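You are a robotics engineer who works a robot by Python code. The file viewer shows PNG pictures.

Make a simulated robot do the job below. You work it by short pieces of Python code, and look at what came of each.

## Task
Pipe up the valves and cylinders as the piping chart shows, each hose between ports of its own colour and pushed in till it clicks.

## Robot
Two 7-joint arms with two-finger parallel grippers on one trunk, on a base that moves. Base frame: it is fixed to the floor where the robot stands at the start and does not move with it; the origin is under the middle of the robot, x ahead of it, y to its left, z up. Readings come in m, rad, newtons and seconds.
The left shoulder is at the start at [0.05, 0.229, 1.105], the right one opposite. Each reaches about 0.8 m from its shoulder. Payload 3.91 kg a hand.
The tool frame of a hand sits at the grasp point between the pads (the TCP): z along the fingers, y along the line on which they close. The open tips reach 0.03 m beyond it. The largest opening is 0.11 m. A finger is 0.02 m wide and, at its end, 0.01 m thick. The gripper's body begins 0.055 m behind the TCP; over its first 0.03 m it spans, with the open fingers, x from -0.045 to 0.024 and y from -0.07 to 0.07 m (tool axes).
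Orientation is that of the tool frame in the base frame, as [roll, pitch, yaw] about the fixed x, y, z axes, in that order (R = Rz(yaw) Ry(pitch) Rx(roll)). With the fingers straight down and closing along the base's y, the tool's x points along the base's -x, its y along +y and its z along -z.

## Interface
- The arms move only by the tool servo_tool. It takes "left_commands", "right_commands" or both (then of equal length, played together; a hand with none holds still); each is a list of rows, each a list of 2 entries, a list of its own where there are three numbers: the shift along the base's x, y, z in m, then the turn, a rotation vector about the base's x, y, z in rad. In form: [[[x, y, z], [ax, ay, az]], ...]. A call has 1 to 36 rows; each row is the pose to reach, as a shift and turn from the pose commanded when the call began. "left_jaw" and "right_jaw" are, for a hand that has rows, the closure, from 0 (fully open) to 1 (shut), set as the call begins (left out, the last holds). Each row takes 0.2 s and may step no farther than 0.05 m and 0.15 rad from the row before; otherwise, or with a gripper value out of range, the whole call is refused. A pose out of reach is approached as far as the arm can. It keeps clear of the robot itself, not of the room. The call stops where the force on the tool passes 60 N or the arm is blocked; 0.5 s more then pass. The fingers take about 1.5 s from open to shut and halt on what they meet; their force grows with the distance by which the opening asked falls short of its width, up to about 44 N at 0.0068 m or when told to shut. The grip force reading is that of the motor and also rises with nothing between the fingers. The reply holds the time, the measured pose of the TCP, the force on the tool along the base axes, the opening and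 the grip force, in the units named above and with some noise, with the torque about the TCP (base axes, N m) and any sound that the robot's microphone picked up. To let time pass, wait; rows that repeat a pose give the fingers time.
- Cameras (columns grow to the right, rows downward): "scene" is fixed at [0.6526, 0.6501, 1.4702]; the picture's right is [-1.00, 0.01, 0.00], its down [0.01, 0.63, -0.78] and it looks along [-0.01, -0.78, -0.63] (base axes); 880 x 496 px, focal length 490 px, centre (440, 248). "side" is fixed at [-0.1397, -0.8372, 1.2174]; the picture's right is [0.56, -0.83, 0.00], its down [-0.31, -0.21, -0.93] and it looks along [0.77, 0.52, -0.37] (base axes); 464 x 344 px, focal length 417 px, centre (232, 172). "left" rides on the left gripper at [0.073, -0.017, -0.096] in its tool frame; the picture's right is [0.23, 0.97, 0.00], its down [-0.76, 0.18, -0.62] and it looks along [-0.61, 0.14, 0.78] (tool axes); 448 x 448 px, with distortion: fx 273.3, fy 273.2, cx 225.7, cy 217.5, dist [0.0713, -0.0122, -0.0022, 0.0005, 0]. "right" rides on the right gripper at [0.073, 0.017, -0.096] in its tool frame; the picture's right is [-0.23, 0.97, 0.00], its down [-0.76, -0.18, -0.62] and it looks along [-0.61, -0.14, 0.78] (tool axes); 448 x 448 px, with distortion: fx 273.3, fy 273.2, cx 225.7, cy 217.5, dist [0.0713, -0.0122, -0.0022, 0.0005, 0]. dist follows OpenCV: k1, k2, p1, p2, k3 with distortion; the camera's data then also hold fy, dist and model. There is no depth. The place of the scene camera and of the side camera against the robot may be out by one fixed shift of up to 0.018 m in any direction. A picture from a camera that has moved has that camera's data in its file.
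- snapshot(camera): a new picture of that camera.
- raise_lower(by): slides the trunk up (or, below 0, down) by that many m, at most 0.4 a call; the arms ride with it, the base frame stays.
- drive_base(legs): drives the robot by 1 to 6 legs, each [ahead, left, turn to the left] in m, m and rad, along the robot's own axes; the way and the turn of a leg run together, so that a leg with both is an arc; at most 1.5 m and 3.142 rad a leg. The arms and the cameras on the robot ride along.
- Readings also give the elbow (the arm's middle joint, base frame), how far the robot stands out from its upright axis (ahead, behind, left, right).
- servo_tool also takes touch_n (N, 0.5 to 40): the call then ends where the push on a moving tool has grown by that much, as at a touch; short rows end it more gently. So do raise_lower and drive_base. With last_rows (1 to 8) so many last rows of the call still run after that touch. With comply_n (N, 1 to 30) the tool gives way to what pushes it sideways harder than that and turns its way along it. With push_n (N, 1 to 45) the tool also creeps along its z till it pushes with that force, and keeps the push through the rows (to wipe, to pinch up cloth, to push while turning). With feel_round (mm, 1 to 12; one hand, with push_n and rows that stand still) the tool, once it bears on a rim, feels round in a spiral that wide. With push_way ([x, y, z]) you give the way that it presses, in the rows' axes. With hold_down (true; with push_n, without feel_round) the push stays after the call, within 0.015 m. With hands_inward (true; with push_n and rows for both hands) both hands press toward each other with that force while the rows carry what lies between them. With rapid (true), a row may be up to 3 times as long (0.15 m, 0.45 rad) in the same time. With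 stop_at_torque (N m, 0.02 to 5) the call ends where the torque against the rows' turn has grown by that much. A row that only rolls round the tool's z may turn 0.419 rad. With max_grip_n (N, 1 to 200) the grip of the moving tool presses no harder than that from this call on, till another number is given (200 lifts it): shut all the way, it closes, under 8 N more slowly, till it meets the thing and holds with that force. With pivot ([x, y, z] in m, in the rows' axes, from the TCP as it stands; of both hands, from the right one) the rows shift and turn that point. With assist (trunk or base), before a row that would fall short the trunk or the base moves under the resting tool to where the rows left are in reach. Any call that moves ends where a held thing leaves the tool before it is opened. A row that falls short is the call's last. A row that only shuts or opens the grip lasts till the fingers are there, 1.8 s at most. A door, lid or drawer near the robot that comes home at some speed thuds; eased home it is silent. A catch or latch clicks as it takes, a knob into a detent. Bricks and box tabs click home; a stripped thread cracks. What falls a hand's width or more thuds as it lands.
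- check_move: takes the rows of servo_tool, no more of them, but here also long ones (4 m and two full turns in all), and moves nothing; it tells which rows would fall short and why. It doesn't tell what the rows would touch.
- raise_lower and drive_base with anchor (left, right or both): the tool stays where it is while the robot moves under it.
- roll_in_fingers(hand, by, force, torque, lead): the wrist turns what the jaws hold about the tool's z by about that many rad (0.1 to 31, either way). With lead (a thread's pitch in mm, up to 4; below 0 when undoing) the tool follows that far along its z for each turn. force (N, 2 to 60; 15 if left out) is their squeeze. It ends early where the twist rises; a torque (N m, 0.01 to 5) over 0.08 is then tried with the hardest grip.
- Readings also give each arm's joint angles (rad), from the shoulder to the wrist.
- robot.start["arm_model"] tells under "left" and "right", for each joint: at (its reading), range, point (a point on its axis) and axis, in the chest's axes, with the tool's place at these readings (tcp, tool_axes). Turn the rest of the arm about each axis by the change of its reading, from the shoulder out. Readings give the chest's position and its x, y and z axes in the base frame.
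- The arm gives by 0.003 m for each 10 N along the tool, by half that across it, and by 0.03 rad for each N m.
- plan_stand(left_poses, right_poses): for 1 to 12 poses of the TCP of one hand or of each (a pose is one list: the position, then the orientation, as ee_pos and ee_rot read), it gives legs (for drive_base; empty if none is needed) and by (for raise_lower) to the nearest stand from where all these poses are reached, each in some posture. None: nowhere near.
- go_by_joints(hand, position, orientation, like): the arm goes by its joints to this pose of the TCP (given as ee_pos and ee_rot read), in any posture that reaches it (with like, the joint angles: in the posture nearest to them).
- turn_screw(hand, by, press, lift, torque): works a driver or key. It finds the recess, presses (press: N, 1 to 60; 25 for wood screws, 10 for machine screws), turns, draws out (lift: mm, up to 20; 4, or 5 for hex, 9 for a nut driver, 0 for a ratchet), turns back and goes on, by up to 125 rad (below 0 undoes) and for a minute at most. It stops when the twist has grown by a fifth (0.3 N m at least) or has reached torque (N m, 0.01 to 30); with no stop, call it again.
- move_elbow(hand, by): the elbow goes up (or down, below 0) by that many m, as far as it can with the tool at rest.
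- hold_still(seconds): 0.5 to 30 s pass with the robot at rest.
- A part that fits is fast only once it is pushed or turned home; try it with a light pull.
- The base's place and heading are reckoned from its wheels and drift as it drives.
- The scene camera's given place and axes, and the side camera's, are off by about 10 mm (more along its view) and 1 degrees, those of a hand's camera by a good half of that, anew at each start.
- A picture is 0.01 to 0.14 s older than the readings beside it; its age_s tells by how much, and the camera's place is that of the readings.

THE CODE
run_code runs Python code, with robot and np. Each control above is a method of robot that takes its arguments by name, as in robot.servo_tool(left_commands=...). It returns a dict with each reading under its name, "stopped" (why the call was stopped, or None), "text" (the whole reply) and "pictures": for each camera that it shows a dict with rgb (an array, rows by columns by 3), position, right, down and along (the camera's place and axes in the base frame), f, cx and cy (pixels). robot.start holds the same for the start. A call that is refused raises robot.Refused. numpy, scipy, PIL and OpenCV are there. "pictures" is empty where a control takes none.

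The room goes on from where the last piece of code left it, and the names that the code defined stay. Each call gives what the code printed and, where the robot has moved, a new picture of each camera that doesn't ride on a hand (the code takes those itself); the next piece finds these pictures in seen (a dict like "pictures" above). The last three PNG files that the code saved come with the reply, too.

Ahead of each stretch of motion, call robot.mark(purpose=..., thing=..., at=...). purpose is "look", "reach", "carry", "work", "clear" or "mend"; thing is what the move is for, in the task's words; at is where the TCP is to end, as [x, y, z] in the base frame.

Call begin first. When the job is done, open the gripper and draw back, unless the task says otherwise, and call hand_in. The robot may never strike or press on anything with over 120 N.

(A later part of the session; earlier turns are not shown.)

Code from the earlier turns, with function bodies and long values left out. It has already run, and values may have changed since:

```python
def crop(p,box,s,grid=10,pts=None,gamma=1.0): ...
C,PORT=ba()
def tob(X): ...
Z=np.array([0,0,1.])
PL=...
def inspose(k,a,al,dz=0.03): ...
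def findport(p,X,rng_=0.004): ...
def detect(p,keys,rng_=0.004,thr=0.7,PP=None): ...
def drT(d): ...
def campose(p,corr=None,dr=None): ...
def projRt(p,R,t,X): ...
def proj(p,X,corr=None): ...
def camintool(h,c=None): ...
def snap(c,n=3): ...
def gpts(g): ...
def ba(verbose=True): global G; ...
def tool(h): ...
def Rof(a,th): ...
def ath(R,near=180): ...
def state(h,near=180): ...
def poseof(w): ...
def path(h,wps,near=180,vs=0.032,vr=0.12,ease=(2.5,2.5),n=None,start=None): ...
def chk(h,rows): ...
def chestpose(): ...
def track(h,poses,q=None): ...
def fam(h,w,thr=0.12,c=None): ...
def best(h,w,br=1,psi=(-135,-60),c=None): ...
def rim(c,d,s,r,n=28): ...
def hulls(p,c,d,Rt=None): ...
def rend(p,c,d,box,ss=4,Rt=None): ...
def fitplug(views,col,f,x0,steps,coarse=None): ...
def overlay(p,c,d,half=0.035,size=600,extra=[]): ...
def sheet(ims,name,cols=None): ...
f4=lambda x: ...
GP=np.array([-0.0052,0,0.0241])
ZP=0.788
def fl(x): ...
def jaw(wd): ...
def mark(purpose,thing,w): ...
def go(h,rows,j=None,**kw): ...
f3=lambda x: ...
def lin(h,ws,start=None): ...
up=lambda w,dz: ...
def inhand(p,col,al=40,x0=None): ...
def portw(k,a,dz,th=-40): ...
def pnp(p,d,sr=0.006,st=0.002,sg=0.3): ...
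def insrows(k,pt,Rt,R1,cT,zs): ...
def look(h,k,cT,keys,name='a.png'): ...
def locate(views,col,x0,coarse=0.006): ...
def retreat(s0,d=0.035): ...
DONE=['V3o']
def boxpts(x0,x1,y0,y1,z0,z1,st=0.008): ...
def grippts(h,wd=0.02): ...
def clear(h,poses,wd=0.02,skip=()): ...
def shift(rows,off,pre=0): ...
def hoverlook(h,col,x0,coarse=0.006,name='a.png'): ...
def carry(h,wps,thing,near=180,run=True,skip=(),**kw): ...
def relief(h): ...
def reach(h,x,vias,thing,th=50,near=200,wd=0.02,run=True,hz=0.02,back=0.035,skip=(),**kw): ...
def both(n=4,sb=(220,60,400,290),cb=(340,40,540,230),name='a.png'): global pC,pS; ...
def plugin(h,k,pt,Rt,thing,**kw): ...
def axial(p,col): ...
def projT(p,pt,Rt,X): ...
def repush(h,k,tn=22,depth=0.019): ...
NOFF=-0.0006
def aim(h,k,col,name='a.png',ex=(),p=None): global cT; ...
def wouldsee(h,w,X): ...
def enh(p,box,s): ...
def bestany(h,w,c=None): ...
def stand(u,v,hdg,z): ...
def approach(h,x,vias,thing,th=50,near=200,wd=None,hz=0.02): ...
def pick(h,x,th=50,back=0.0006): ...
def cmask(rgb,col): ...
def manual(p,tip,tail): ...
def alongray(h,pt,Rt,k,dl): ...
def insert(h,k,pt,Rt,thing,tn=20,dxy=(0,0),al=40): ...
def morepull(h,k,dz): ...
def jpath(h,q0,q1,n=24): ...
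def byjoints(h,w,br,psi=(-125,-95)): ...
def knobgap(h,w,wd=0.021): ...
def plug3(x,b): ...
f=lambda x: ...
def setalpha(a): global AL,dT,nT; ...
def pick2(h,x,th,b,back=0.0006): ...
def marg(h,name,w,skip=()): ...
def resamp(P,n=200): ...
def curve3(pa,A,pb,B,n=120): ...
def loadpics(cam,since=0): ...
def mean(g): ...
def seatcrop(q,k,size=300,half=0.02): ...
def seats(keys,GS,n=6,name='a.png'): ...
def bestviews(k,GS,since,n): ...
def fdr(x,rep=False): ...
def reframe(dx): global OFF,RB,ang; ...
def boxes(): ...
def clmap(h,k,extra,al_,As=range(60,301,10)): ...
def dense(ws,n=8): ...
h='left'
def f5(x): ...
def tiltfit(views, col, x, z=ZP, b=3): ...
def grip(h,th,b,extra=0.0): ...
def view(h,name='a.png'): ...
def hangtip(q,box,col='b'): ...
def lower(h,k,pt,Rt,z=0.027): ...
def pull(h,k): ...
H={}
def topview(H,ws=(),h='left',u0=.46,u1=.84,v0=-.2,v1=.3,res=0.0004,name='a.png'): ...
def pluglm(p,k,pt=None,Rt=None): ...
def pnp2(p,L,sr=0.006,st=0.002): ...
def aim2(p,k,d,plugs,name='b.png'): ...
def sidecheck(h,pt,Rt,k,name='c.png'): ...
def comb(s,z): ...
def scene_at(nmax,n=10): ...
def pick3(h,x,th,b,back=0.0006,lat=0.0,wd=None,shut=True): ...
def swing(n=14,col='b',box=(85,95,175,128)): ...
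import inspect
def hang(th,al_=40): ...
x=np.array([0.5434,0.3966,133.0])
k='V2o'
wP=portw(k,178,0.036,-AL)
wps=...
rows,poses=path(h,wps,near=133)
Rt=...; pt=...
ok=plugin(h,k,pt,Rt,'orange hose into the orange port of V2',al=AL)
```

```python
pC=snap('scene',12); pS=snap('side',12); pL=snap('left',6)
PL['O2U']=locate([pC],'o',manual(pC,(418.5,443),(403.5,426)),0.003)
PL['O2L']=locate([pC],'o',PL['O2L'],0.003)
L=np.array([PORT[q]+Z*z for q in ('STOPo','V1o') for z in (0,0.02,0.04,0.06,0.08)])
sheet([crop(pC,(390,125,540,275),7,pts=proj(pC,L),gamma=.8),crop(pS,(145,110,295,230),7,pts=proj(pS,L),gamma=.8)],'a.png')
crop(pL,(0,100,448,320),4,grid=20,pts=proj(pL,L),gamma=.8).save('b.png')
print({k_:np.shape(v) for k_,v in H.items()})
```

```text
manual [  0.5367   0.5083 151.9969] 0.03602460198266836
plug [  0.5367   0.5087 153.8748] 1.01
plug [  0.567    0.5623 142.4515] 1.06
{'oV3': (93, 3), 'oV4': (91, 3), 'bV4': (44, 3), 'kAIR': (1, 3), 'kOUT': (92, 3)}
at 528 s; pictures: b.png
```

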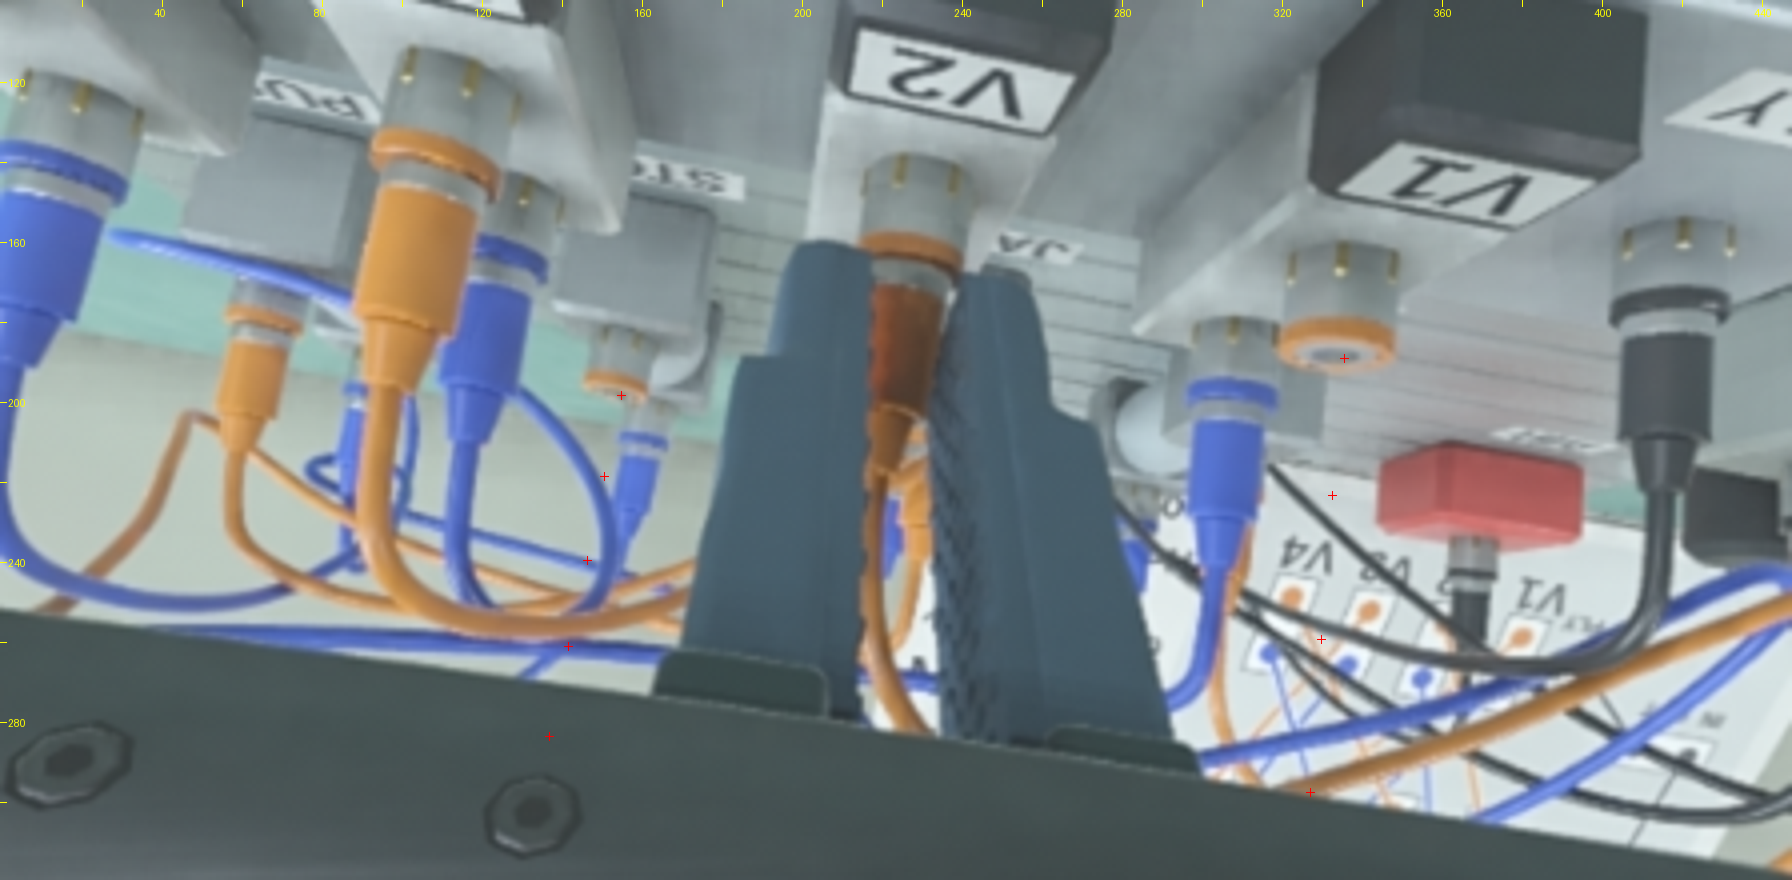

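View /workdir/runs/start0/a.png

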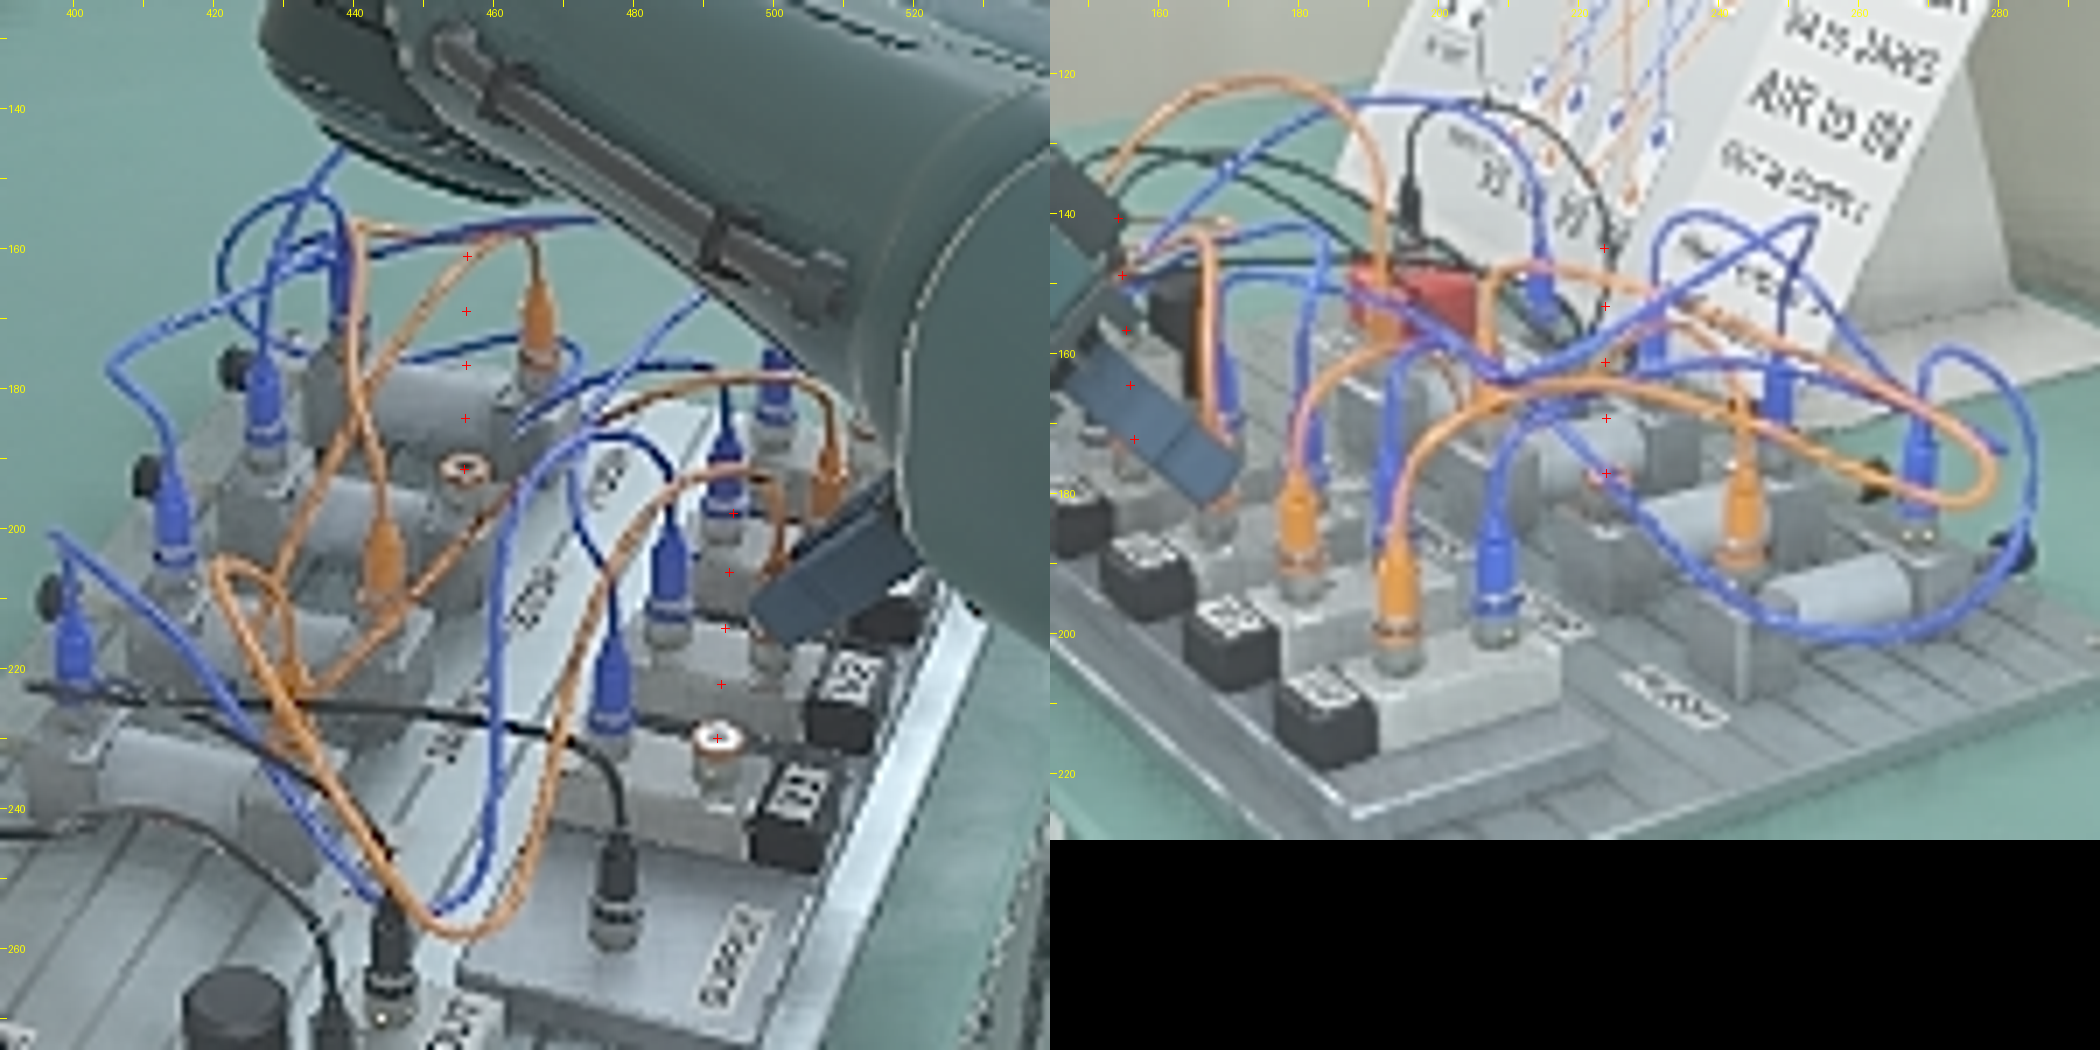

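```python
for (u,v) in [(0.52,0.40),(0.54,0.40),(0.56,0.40),(0.54,0.42),(0.56,0.42),(0.54,0.38)]:
    o=[]
    for a in (75,85,95,105):
        w=np.array([u,v,ZP,a,48]); m1,q1=best(h,w,1); cl=clear(h,[poseof(w)],0.02)
        o.append((a,round(float(m1),2),round(float(q1[2]),1),min(cl.values())[0]))
    print((u,v),o)
x=PL['O2U'].copy(); x[2]=152.7
vias=[[0.522,0.08,0.97,175,-18],[0.535,0.33,0.95,162,26]]
reach(h,x,vias,'x',th=48,near=178,run=False)
wK=np.r_[x[:2],ZP,x[2],48]; k='V1o'; wP=portw(k,176,0.036,-42)
wps=[[0.533,0.49,0.85,153,46],[0.51,0.32,0.965,159,24],[0.51,0.15,1.005,169,-14],[0.537,0.062,0.985,175,-37],up(wP,0.05),up(wP,0.016),wP]
rows,poses=path(h,wps,near=153,start=poseof(wK)); q0=best(h,wK,1,psi=(-110,-95))[1]; print(len(rows),clear(h,poses[2:],0.012))
for (e,m,q,el),(p_,R_) in zip(track(h,poses,q0),poses):
    g=tob(p_+R_@GP); a_,t_=ath(R_,170); print(round(e,4),round(m,2),np.round(q,2),np.round(g,3),round(a_),round(t_),round(np.linalg.norm(g-[0.55,0.40,0.788]),3))
```

```text
(0.52, 0.4) [(75, 0.25, -2.3, 29.4), (85, 0.29, -2.3, 25.0), (95, 0.31, -2.2, 27.8), (105, 0.35, -2.2, 24.3)]
(0.54, 0.4) [(75, 0.23, -2.3, 20.9), (85, 0.26, -2.3, 24.9), (95, 0.29, -2.2, 17.1), (105, 0.32, -2.2, 20.8)]
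(0.56, 0.4) [(75, 0.18, -2.4, 20.5), (85, 0.2, -2.3, 15.5), (95, 0.23, -2.3, 16.4), (105, 0.26, -2.3, 16.8)]
(0.54, 0.42) [(75, 0.21, -2.3, 29.4), (85, 0.25, -2.3, 29.4), (95, 0.28, -2.3, 29.4), (105, 0.31, -2.2, 29.4)]
(0.56, 0.42) [(75, 0.16, -2.4, 29.4), (85, 0.19, -2.3, 27.7), (95, 0.22, -2.3, 29.2), (105, 0.25, -2.3, 29.4)]
(0.54, 0.38) [(75, 0.24, -2.3, 7.2), (85, 0.27, -2.3, 11.5), (95, 0.3, -2.2, 6.7), (105, 0.34, -2.2, 7.2)]
26 every row is in reach 
path {'body': (49.4, 'table', 21), 'cam': (140.0, 'table', 0), 'wrist': (88.5, 'table', 21), 'fing': (37.0, 'V2oplug', 0)} 
pick {'body': (29.4, 'table', 0), 'cam': (133.9, 'table', 0), 'wrist': (68.5, 'table', 0), 'fing': (192.7, 'board', 0)}
24 {'body': (84.1, 'V2oplug', 21), 'cam': (103.6, 'table', 21), 'wrist': (132.0, 'table', 0), 'fing': (24.0, 'V1o', 21)}
0.0 0.32 [ 0.53  1.39 -1.22  1.8  -1.5   1.69 -2.65] [0.536 0.508 0.798] 153 48 0.109
0.0 0.3 [ 0.56  1.43 -1.21  1.86 -1.47  1.71 -2.62] [0.535 0.503 0.819] 153 47 0.108
0.0 0.26 [ 0.6   1.47 -1.19  1.95 -1.43  1.74 -2.56] [0.533 0.491 0.848] 153 46 0.11
0.0 0.24 [ 0.65  1.49 -1.15  2.04 -1.39  1.77 -2.48] [0.53  0.474 0.873] 153 44 0.114
0.0 0.23 [ 0.7   1.49 -1.12  2.11 -1.35  1.78 -2.39] [0.526 0.451 0.893] 154 42 0.12
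0.0 0.22 [ 0.75  1.47 -1.09  2.18 -1.32  1.79 -2.27] [0.521 0.426 0.912] 155 39 0.13
0.0 0.22 [ 0.82  1.43 -1.07  2.24 -1.29  1.79 -2.15] [0.517 0.4   0.928] 156 35 0.144
0.0 0.21 [ 0.89  1.37 -1.06  2.28 -1.28  1.79 -2.03] [0.513 0.373 0.942] 157 32 0.161
0.0 0.2 [ 0.98  1.29 -1.07  2.32 -1.28  1.79 -1.89] [0.511 0.345 0.955] 158 28 0.181
0.0 0.17 [ 1.07  1.2  -1.1   2.34 -1.29  1.78 -1.76] [0.51  0.315 0.967] 159 23 0.202
0.0 0.16 [ 1.18  1.11 -1.14  2.36 -1.33  1.77 -1.63] [0.51  0.285 0.977] 161 18 0.225
0.0 0.14 [ 1.29  1.01 -1.21  2.37 -1.39  1.75 -1.49] [0.51  0.255 0.986] 162 11 0.249
0.0 0.13 [ 1.39  0.91 -1.29  2.38 -1.46  1.73 -1.36] [0.51  0.227 0.994] 164 5 0.272
0.0 0.14 [ 1.5   0.8  -1.38  2.37 -1.53  1.72 -1.23] [0.51 0.2  1.  ] 166 -2 0.294
0.0 0.16 [ 1.6   0.68 -1.47  2.36 -1.6   1.7  -1.11] [0.51  0.174 1.004] 167 -8 0.315
0.0 0.19 [ 1.69  0.56 -1.57  2.32 -1.67  1.69 -0.99] [0.51  0.148 1.005] 169 -15 0.335
0.0 0.25 [ 1.76  0.43 -1.67  2.26 -1.74  1.67 -0.89] [0.514 0.121 1.003] 171 -21 0.354
0.0 0.33 [ 1.82  0.31 -1.77  2.18 -1.8   1.66 -0.82] [0.521 0.094 0.999] 173 -27 0.373
0.0 0.36 [ 1.86  0.19 -1.87  2.1  -1.86  1.65 -0.75] [0.532 0.07  0.991] 174 -34 0.388
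0.0 0.37 [ 1.85  0.1  -1.98  2.04 -1.93  1.64 -0.68] [0.542 0.059 0.971] 175 -39 0.387
0.0 0.39 [ 1.81  0.04 -2.06  2.   -2.    1.61 -0.62] [0.547 0.056 0.941] 176 -42 0.376
0.0 0.41 [ 1.76  0.01 -2.13  1.96 -2.06  1.59 -0.58] [0.547 0.056 0.91 ] 176 -42 0.365
0.0 0.39 [ 1.71 -0.01 -2.16  1.93 -2.1   1.57 -0.56] [0.547 0.056 0.888] 176 -42 0.358
0.0 0.39 [ 1.68 -0.01 -2.18  1.91 -2.13  1.57 -0.56] [0.547 0.056 0.878] 176 -42 0.355
at 528 s; pictures: scene, side
```

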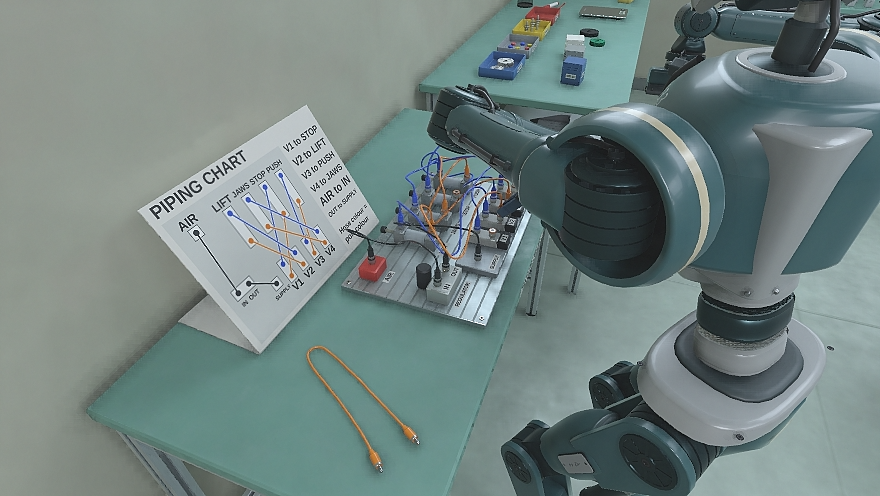

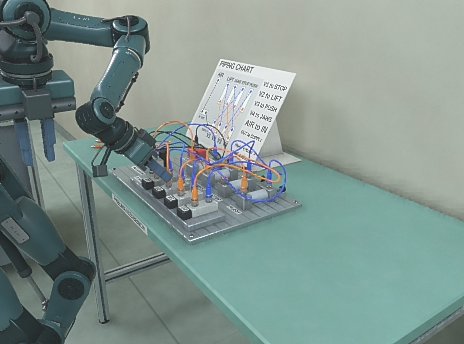

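```python
ok=reach(h,x,vias,'orange hose for V1 to STOP',th=48,near=178)
if ok:
    p,x=hoverlook(h,'o',x); pC=snap('scene',12); pS=snap('side',12)
```

```text
26 every row is in reach 
path {'body': (49.4, 'table', 21), 'cam': (140.0, 'table', 0), 'wrist': (88.5, 'table', 21), 'fing': (37.0, 'V2oplug', 0)} 
pick {'body': (29.4, 'table', 0), 'cam': (133.9, 'table', 0), 'wrist': (68.5, 'table', 0), 'fing': (192.7, 'board', 0)}
t 534.0 stop: None | b [0.5475 0.5018 0.8288] F [0.3, 0.8, -0.2] w 0.0205 0.1 q [1.164, 1.421, -1.909, 1.84, -1.421, 1.592, -2.649]
    left joints allow a turn about the tool's z of : [0.349, -5.585]
plug [  0.5368   0.5085 152.424 ] 1.03
hand [  0.5346   0.5087   0.8099 152.7108  47.2916]
at 534 s; pictures: scene, side, a.png
```

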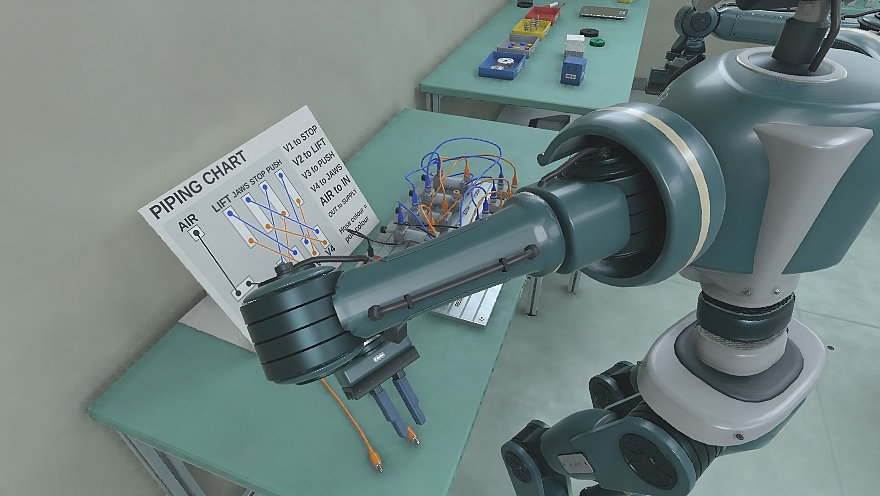

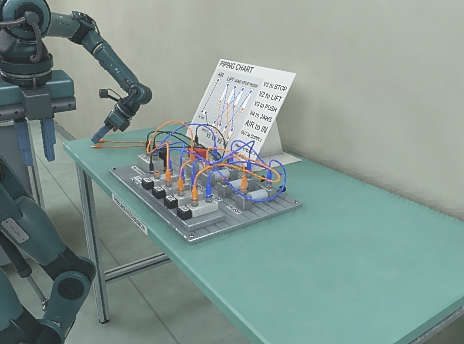

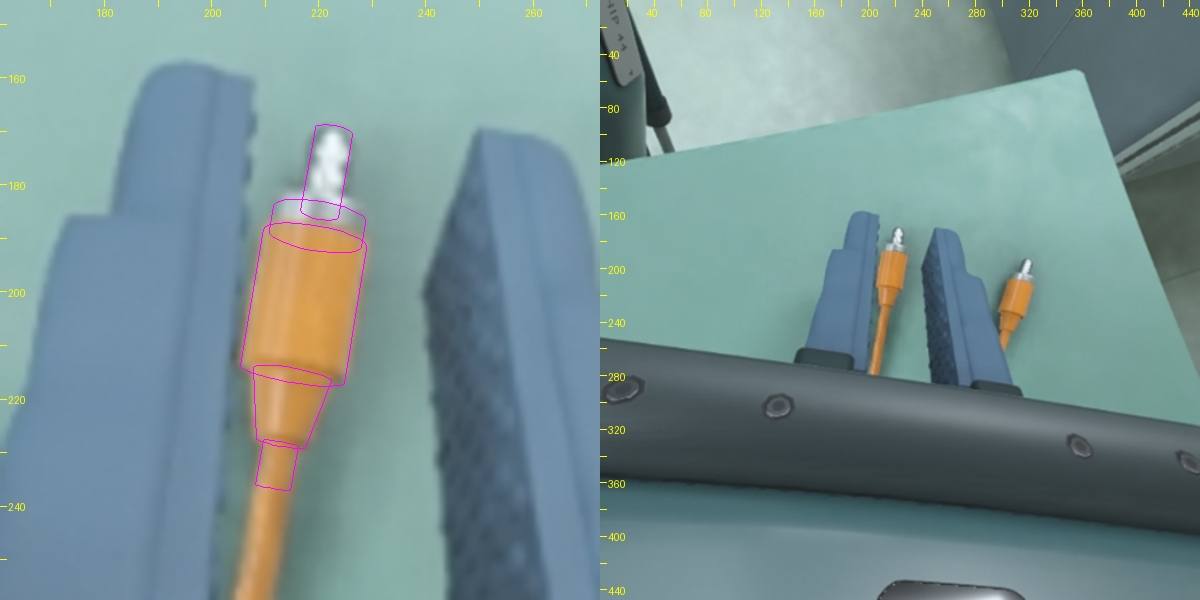

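```python
pC_clear,pS_clear=pC,pS
x=np.array([0.5368,0.5085,152.5])
robot.mark(purpose='reach',thing='orange hose for V1 to STOP',at=fl(poseof(np.r_[x[:2],ZP,x[2],48])[0]))
ok=pick3(h,x,48,0); print(ok,AL)
p=view(h,'b.png')
L=np.array([PORT[q]+Z*z for q in ('STOPo','V1o') for z in (0,0.02,0.04,0.06,0.08)])
sheet([crop(pC_clear,(395,125,535,245),7.5,pts=proj(pC_clear,L),gamma=.8),crop(pS_clear,(150,110,290,230),7.5,pts=proj(pS_clear,L),gamma=.8)],'a.png')
```

```text
t 535.9 stop: stopped in row 6 (left hand): the force on the tool changed by as much as was asked; the commanded pose now lies on the row's line, as far along as the tool got | b [0.5502 0.501  0.8066] F [0.0, -0.2, 1.0] w 0.0205 0.3 q [1.121, 1.367, -1.918, 1.772, -1.417, 1.546, -2.677]
    left joints allow a turn about the tool's z of : [0.175, -5.585]
    stopped in row 6 (left hand) : the force on the tool changed by as much as was asked; the commanded pose now lies on the row's line, as far along as the tool got
at [  0.538    0.5076   0.7892 152.6915  47.6349]
rise 0.0003196840094587767
t 537.1 stop: None | b [0.5502 0.501  0.8066] F [-0.1, -0.6, 0.1] w 0.0101 44.2 q [1.121, 1.367, -1.918, 1.772, -1.417, 1.546, -2.677]
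    left_mean force : [0.07, -0.12, 0.09]
    right_mean force : [-0.29, 0.18, -0.23]
    left joints allow a turn about the tool's z of : [0.175, -5.585]
True 42
at 537 s; pictures: scene, side, b.png
```

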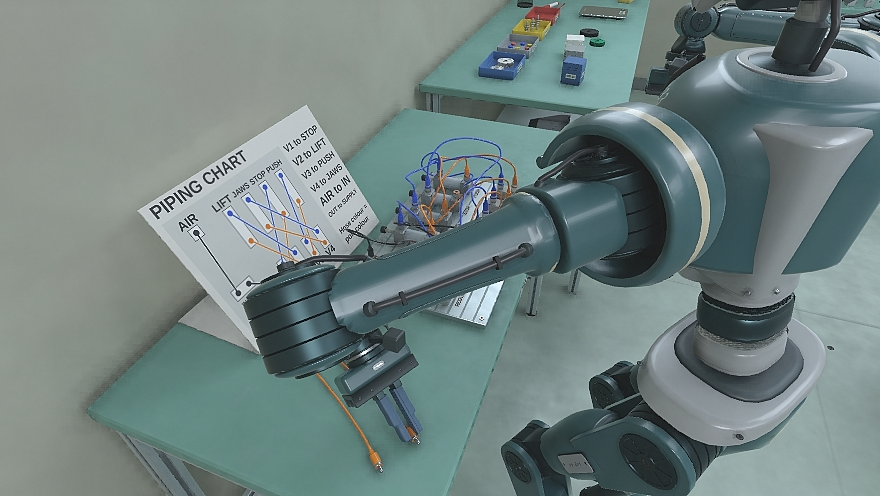

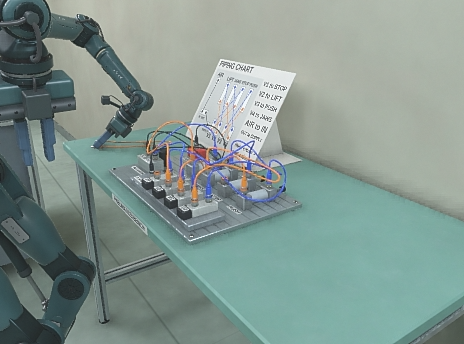

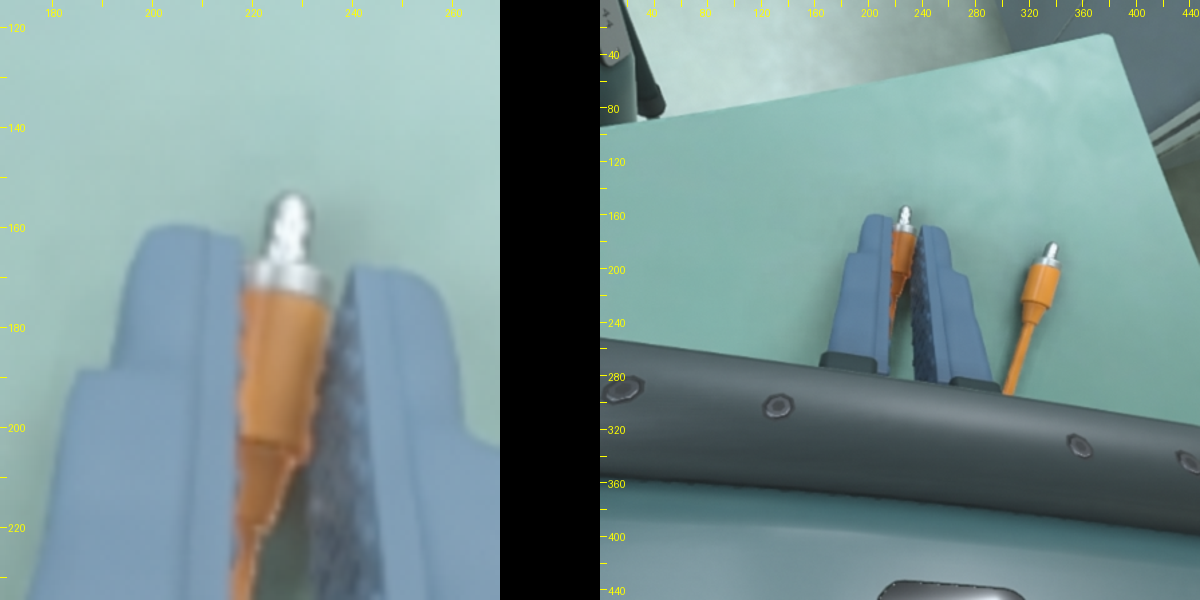

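```python
k='V1o'; wP=portw(k,176,0.036,-AL)
wps=[[0.534,0.49,0.85,153,46],[0.515,0.32,0.96,159,25],[0.515,0.15,1.0,169,-13],[0.535,0.064,0.98,175,-37],up(wP,0.045)+[-0.004,0,0,0,0],up(wP,0.016),wP]
if carry(h,wps,'orange hose to the orange port of V1',near=153,vs=0.028):
    p,pt,Rt,d=aim(h,k,'o',name='b.png')
```

```text
26 every row is in reach {'body': (84.1, 'V2oplug', 23), 'cam': (103.6, 'table', 23), 'wrist': (125.6, 'table', 0), 'fing': (24.0, 'V1o', 23)}
t 542.7 stop: None | b [0.5278 0.0591 0.8905] F [0.3, -0.2, -0.1] w 0.0098 43.7 q [1.583, 0.056, -2.087, 1.916, -2.203, 1.663, -0.632]
    left joints allow a turn about the tool's z of : [2.618, -4.014]
['V1o'] rms 0.01 rot [ 0.1291 -0.4139  0.132 ] shift [0.7079 0.5063 0.9833] sd [1.8479 0.7461 1.0504] 
axial -0.0 plug-port mm [ 2.094   2.509  33.7059] [175.8 -41.6]
at 543 s; pictures: scene, side, b.png
```

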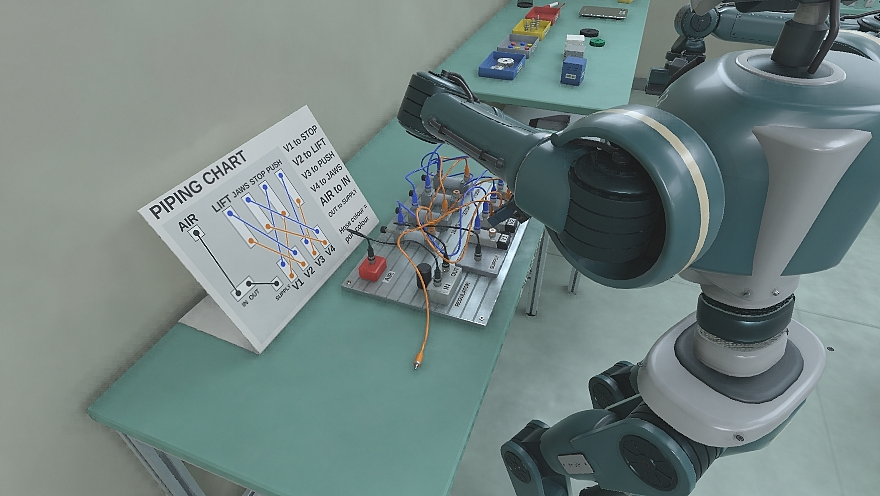

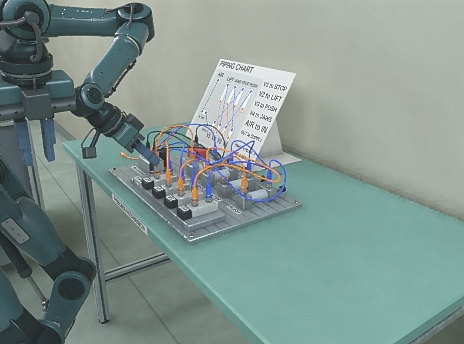

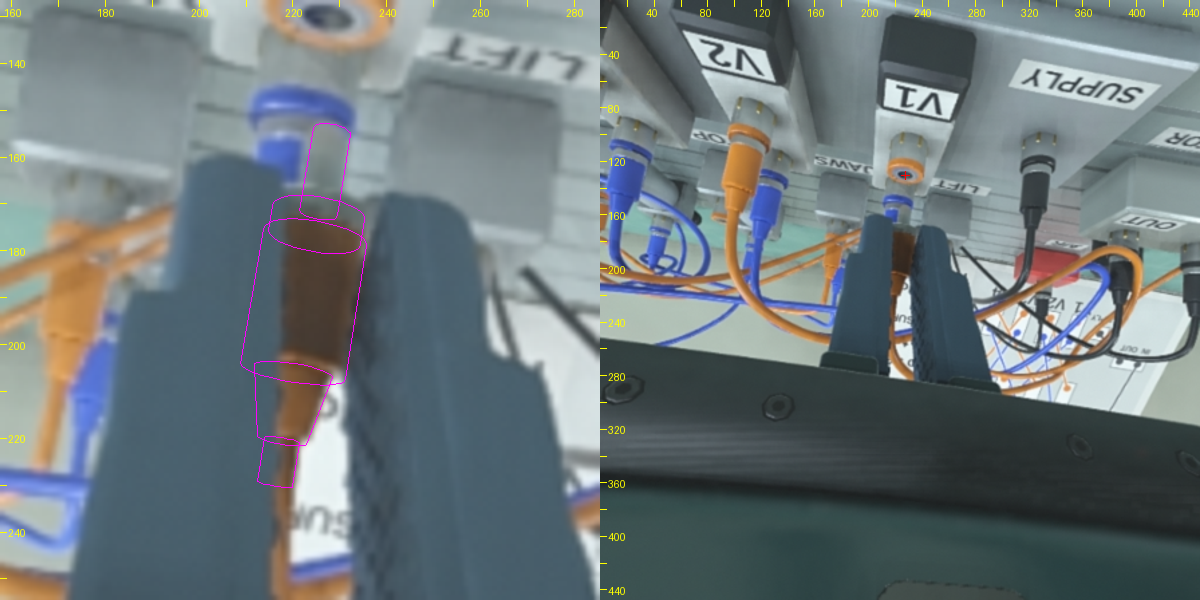

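View /workdir/runs/start0/a.png

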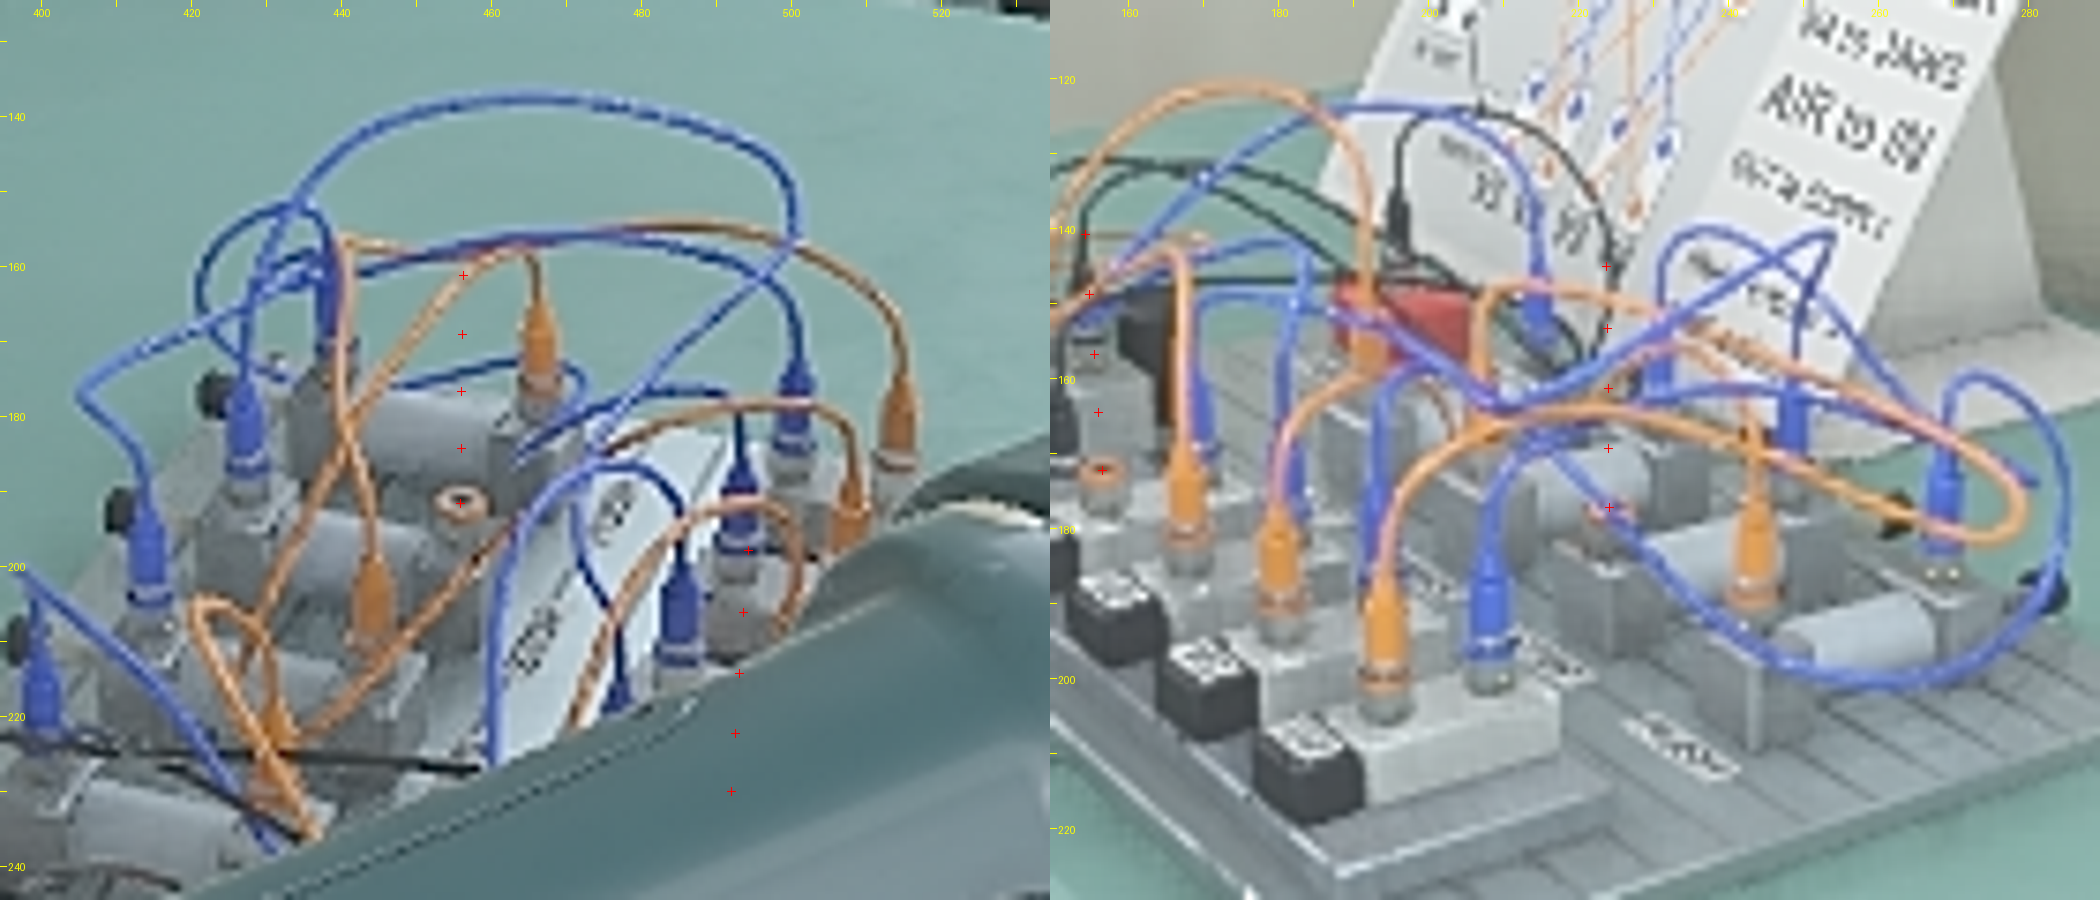

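```python
p=snap(h,8); p,pt0,Rt0,d=aim(h,k,'o',p=p)
pt,Rt=aim2(p,k,d,['V2o','SUPPLY'] if False else ['V2o','V2b'])
sidecheck(h,pt,Rt,k)
pC=snap('scene',8)
xf=locate([pC],'o',manual(pC,(414.5,370.5),(422.5,351)),0.003)
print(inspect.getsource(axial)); print(NOFF)
```

```text
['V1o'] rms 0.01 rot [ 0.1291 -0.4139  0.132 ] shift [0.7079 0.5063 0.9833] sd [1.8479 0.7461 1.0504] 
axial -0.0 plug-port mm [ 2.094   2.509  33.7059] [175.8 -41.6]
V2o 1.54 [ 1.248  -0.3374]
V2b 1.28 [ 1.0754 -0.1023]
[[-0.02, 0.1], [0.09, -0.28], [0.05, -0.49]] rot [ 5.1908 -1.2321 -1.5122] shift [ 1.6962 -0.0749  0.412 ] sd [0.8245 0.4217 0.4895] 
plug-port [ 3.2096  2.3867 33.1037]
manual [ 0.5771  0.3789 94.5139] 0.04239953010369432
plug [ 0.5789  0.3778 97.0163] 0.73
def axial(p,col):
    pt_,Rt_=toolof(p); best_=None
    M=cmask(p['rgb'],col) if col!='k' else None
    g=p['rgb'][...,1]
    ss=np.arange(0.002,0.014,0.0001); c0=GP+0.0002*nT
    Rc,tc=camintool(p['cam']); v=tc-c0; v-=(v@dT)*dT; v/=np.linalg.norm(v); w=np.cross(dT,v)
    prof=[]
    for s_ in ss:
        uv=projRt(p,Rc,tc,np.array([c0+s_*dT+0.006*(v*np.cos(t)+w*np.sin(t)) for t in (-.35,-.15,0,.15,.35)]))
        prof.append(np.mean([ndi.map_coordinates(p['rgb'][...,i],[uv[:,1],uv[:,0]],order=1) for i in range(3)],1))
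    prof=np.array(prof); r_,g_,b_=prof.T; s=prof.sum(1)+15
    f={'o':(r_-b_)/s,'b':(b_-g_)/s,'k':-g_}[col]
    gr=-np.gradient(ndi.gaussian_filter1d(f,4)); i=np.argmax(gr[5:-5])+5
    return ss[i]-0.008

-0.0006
at 543 s; pictures: a.png, b.png, c.png
```

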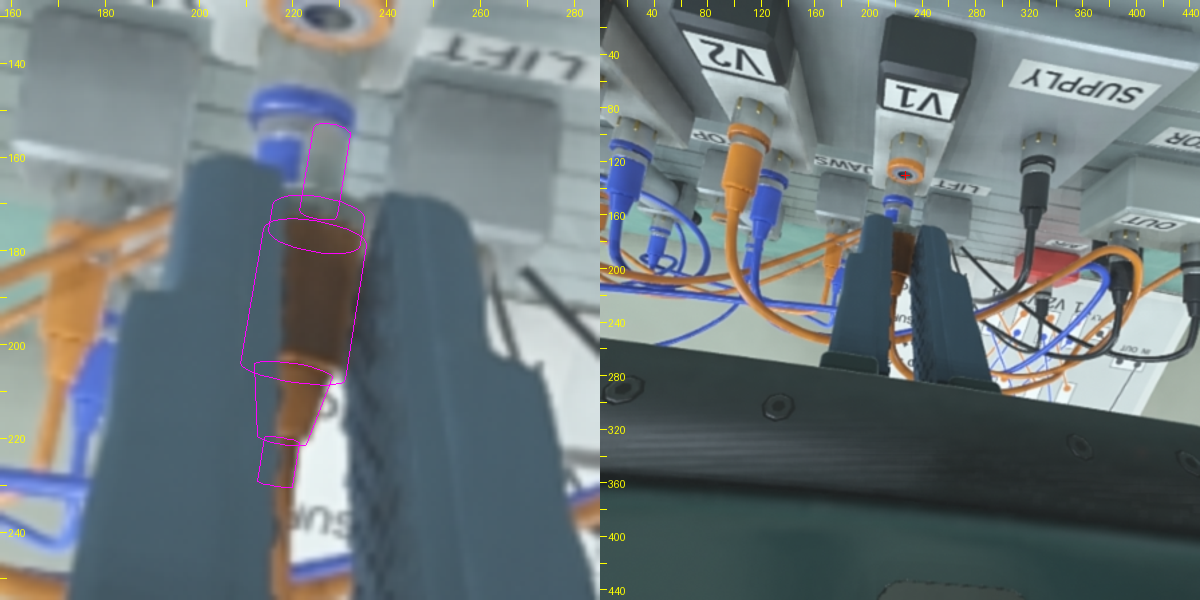

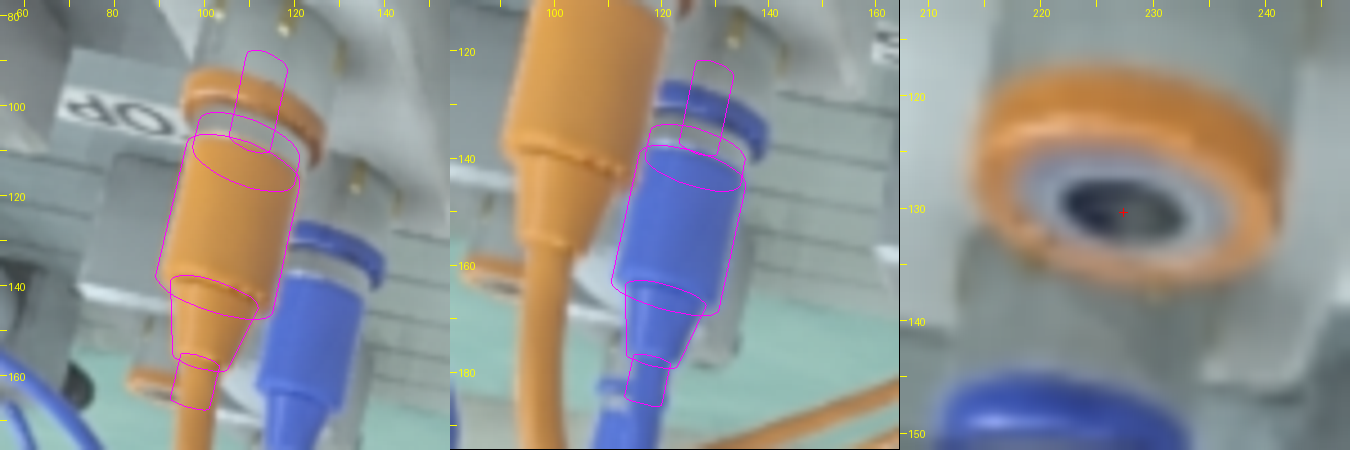

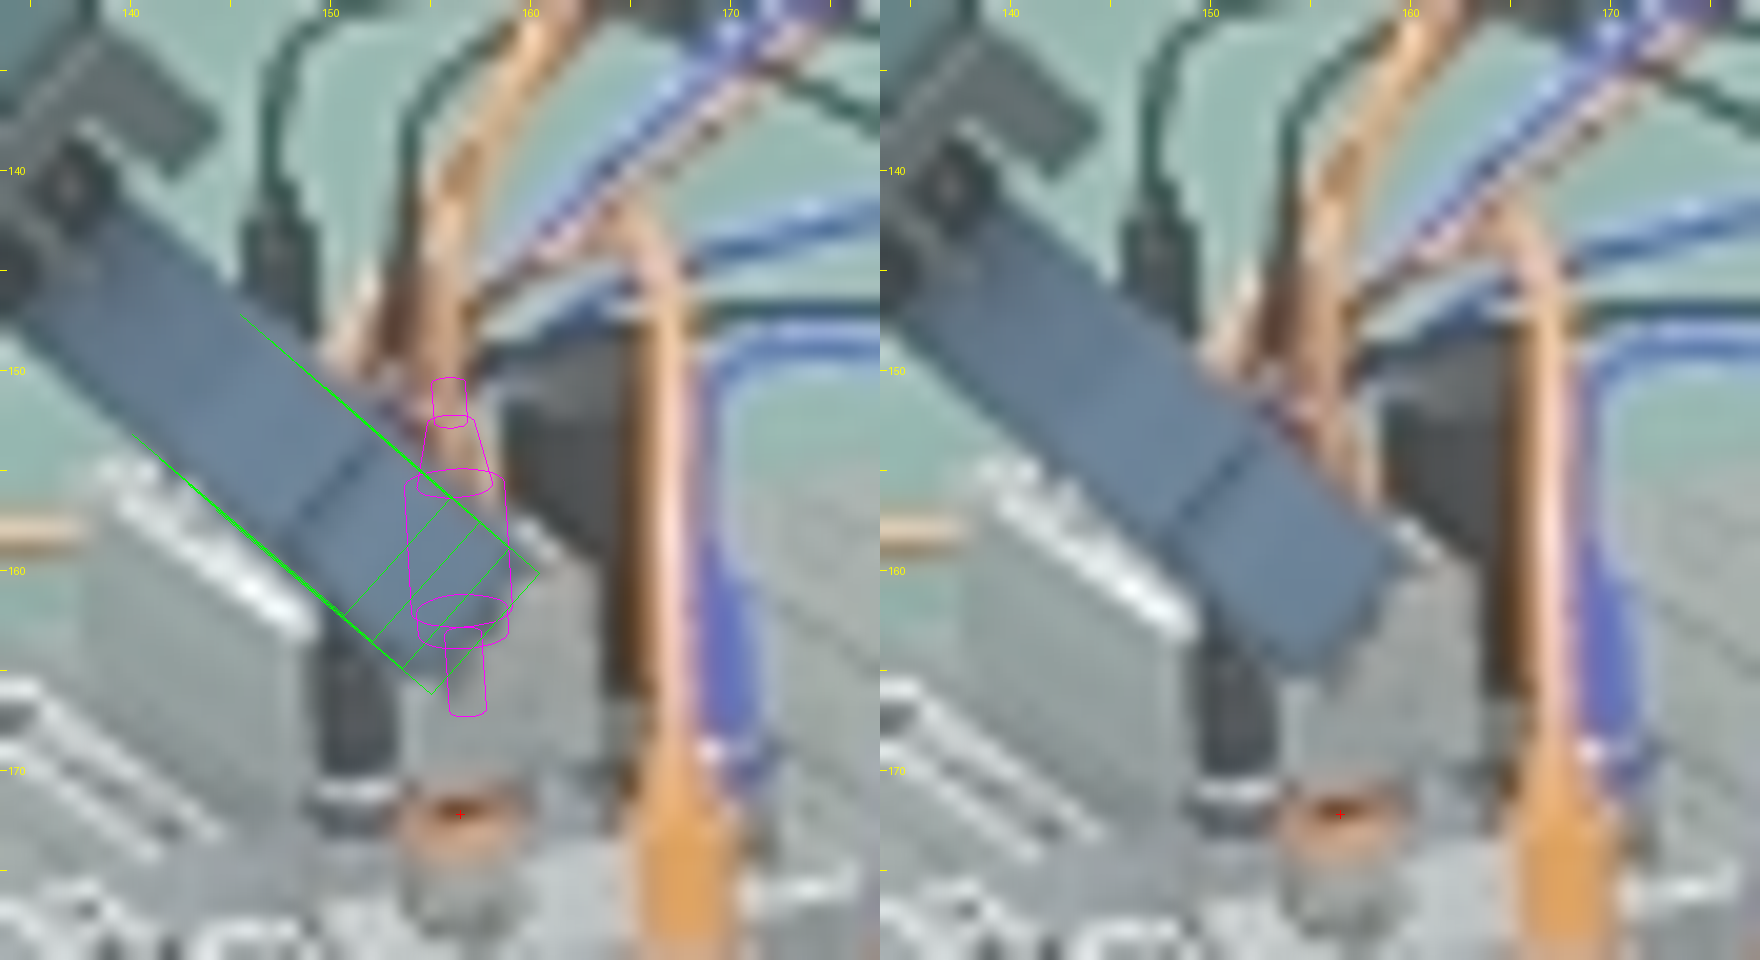

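```python
mark('carry','orange hose to the orange port of V1',portw(k,176,0.029,-AL))
r=lower(h,k,pt,Rt)
p=snap(h,6); p,pt0,Rt0,d=aim(h,k,'o',p=p)
pt,Rt=aim2(p,k,d,['V2o','V2b'])
```

```text
t 543.4 stop: None | b [0.5234 0.057  0.8839] F [-0.5, 0.1, 0.2] w 0.0098 44.3 q [1.566, 0.035, -2.101, 1.904, -2.225, 1.67, -0.606]
    left joints allow a turn about the tool's z of : [2.618, -4.014]
['V1o'] rms 0.01 rot [ 0.2362 -0.1459  0.148 ] shift [0.3102 0.7001 0.1629] sd [1.7666 0.6884 0.8738] 
axial -0.0 plug-port mm [-1.8836 -0.0576 27.8756] [176.  -42.5]
V2o 1.43 [1.1203 0.6555]
V2b 1.18 [0.9359 1.1106]
[[-0.02, 0.1], [0.11, -0.2], [0.06, -0.75]] rot [ 6.6478 -0.6868 -1.3331] shift [ 1.3328  0.1093 -0.3329] sd [0.8466 0.4245 0.4619] 
plug-port [-0.7432 -0.1578 27.3304]
at 543 s; pictures: scene, side, a.png, b.png
```

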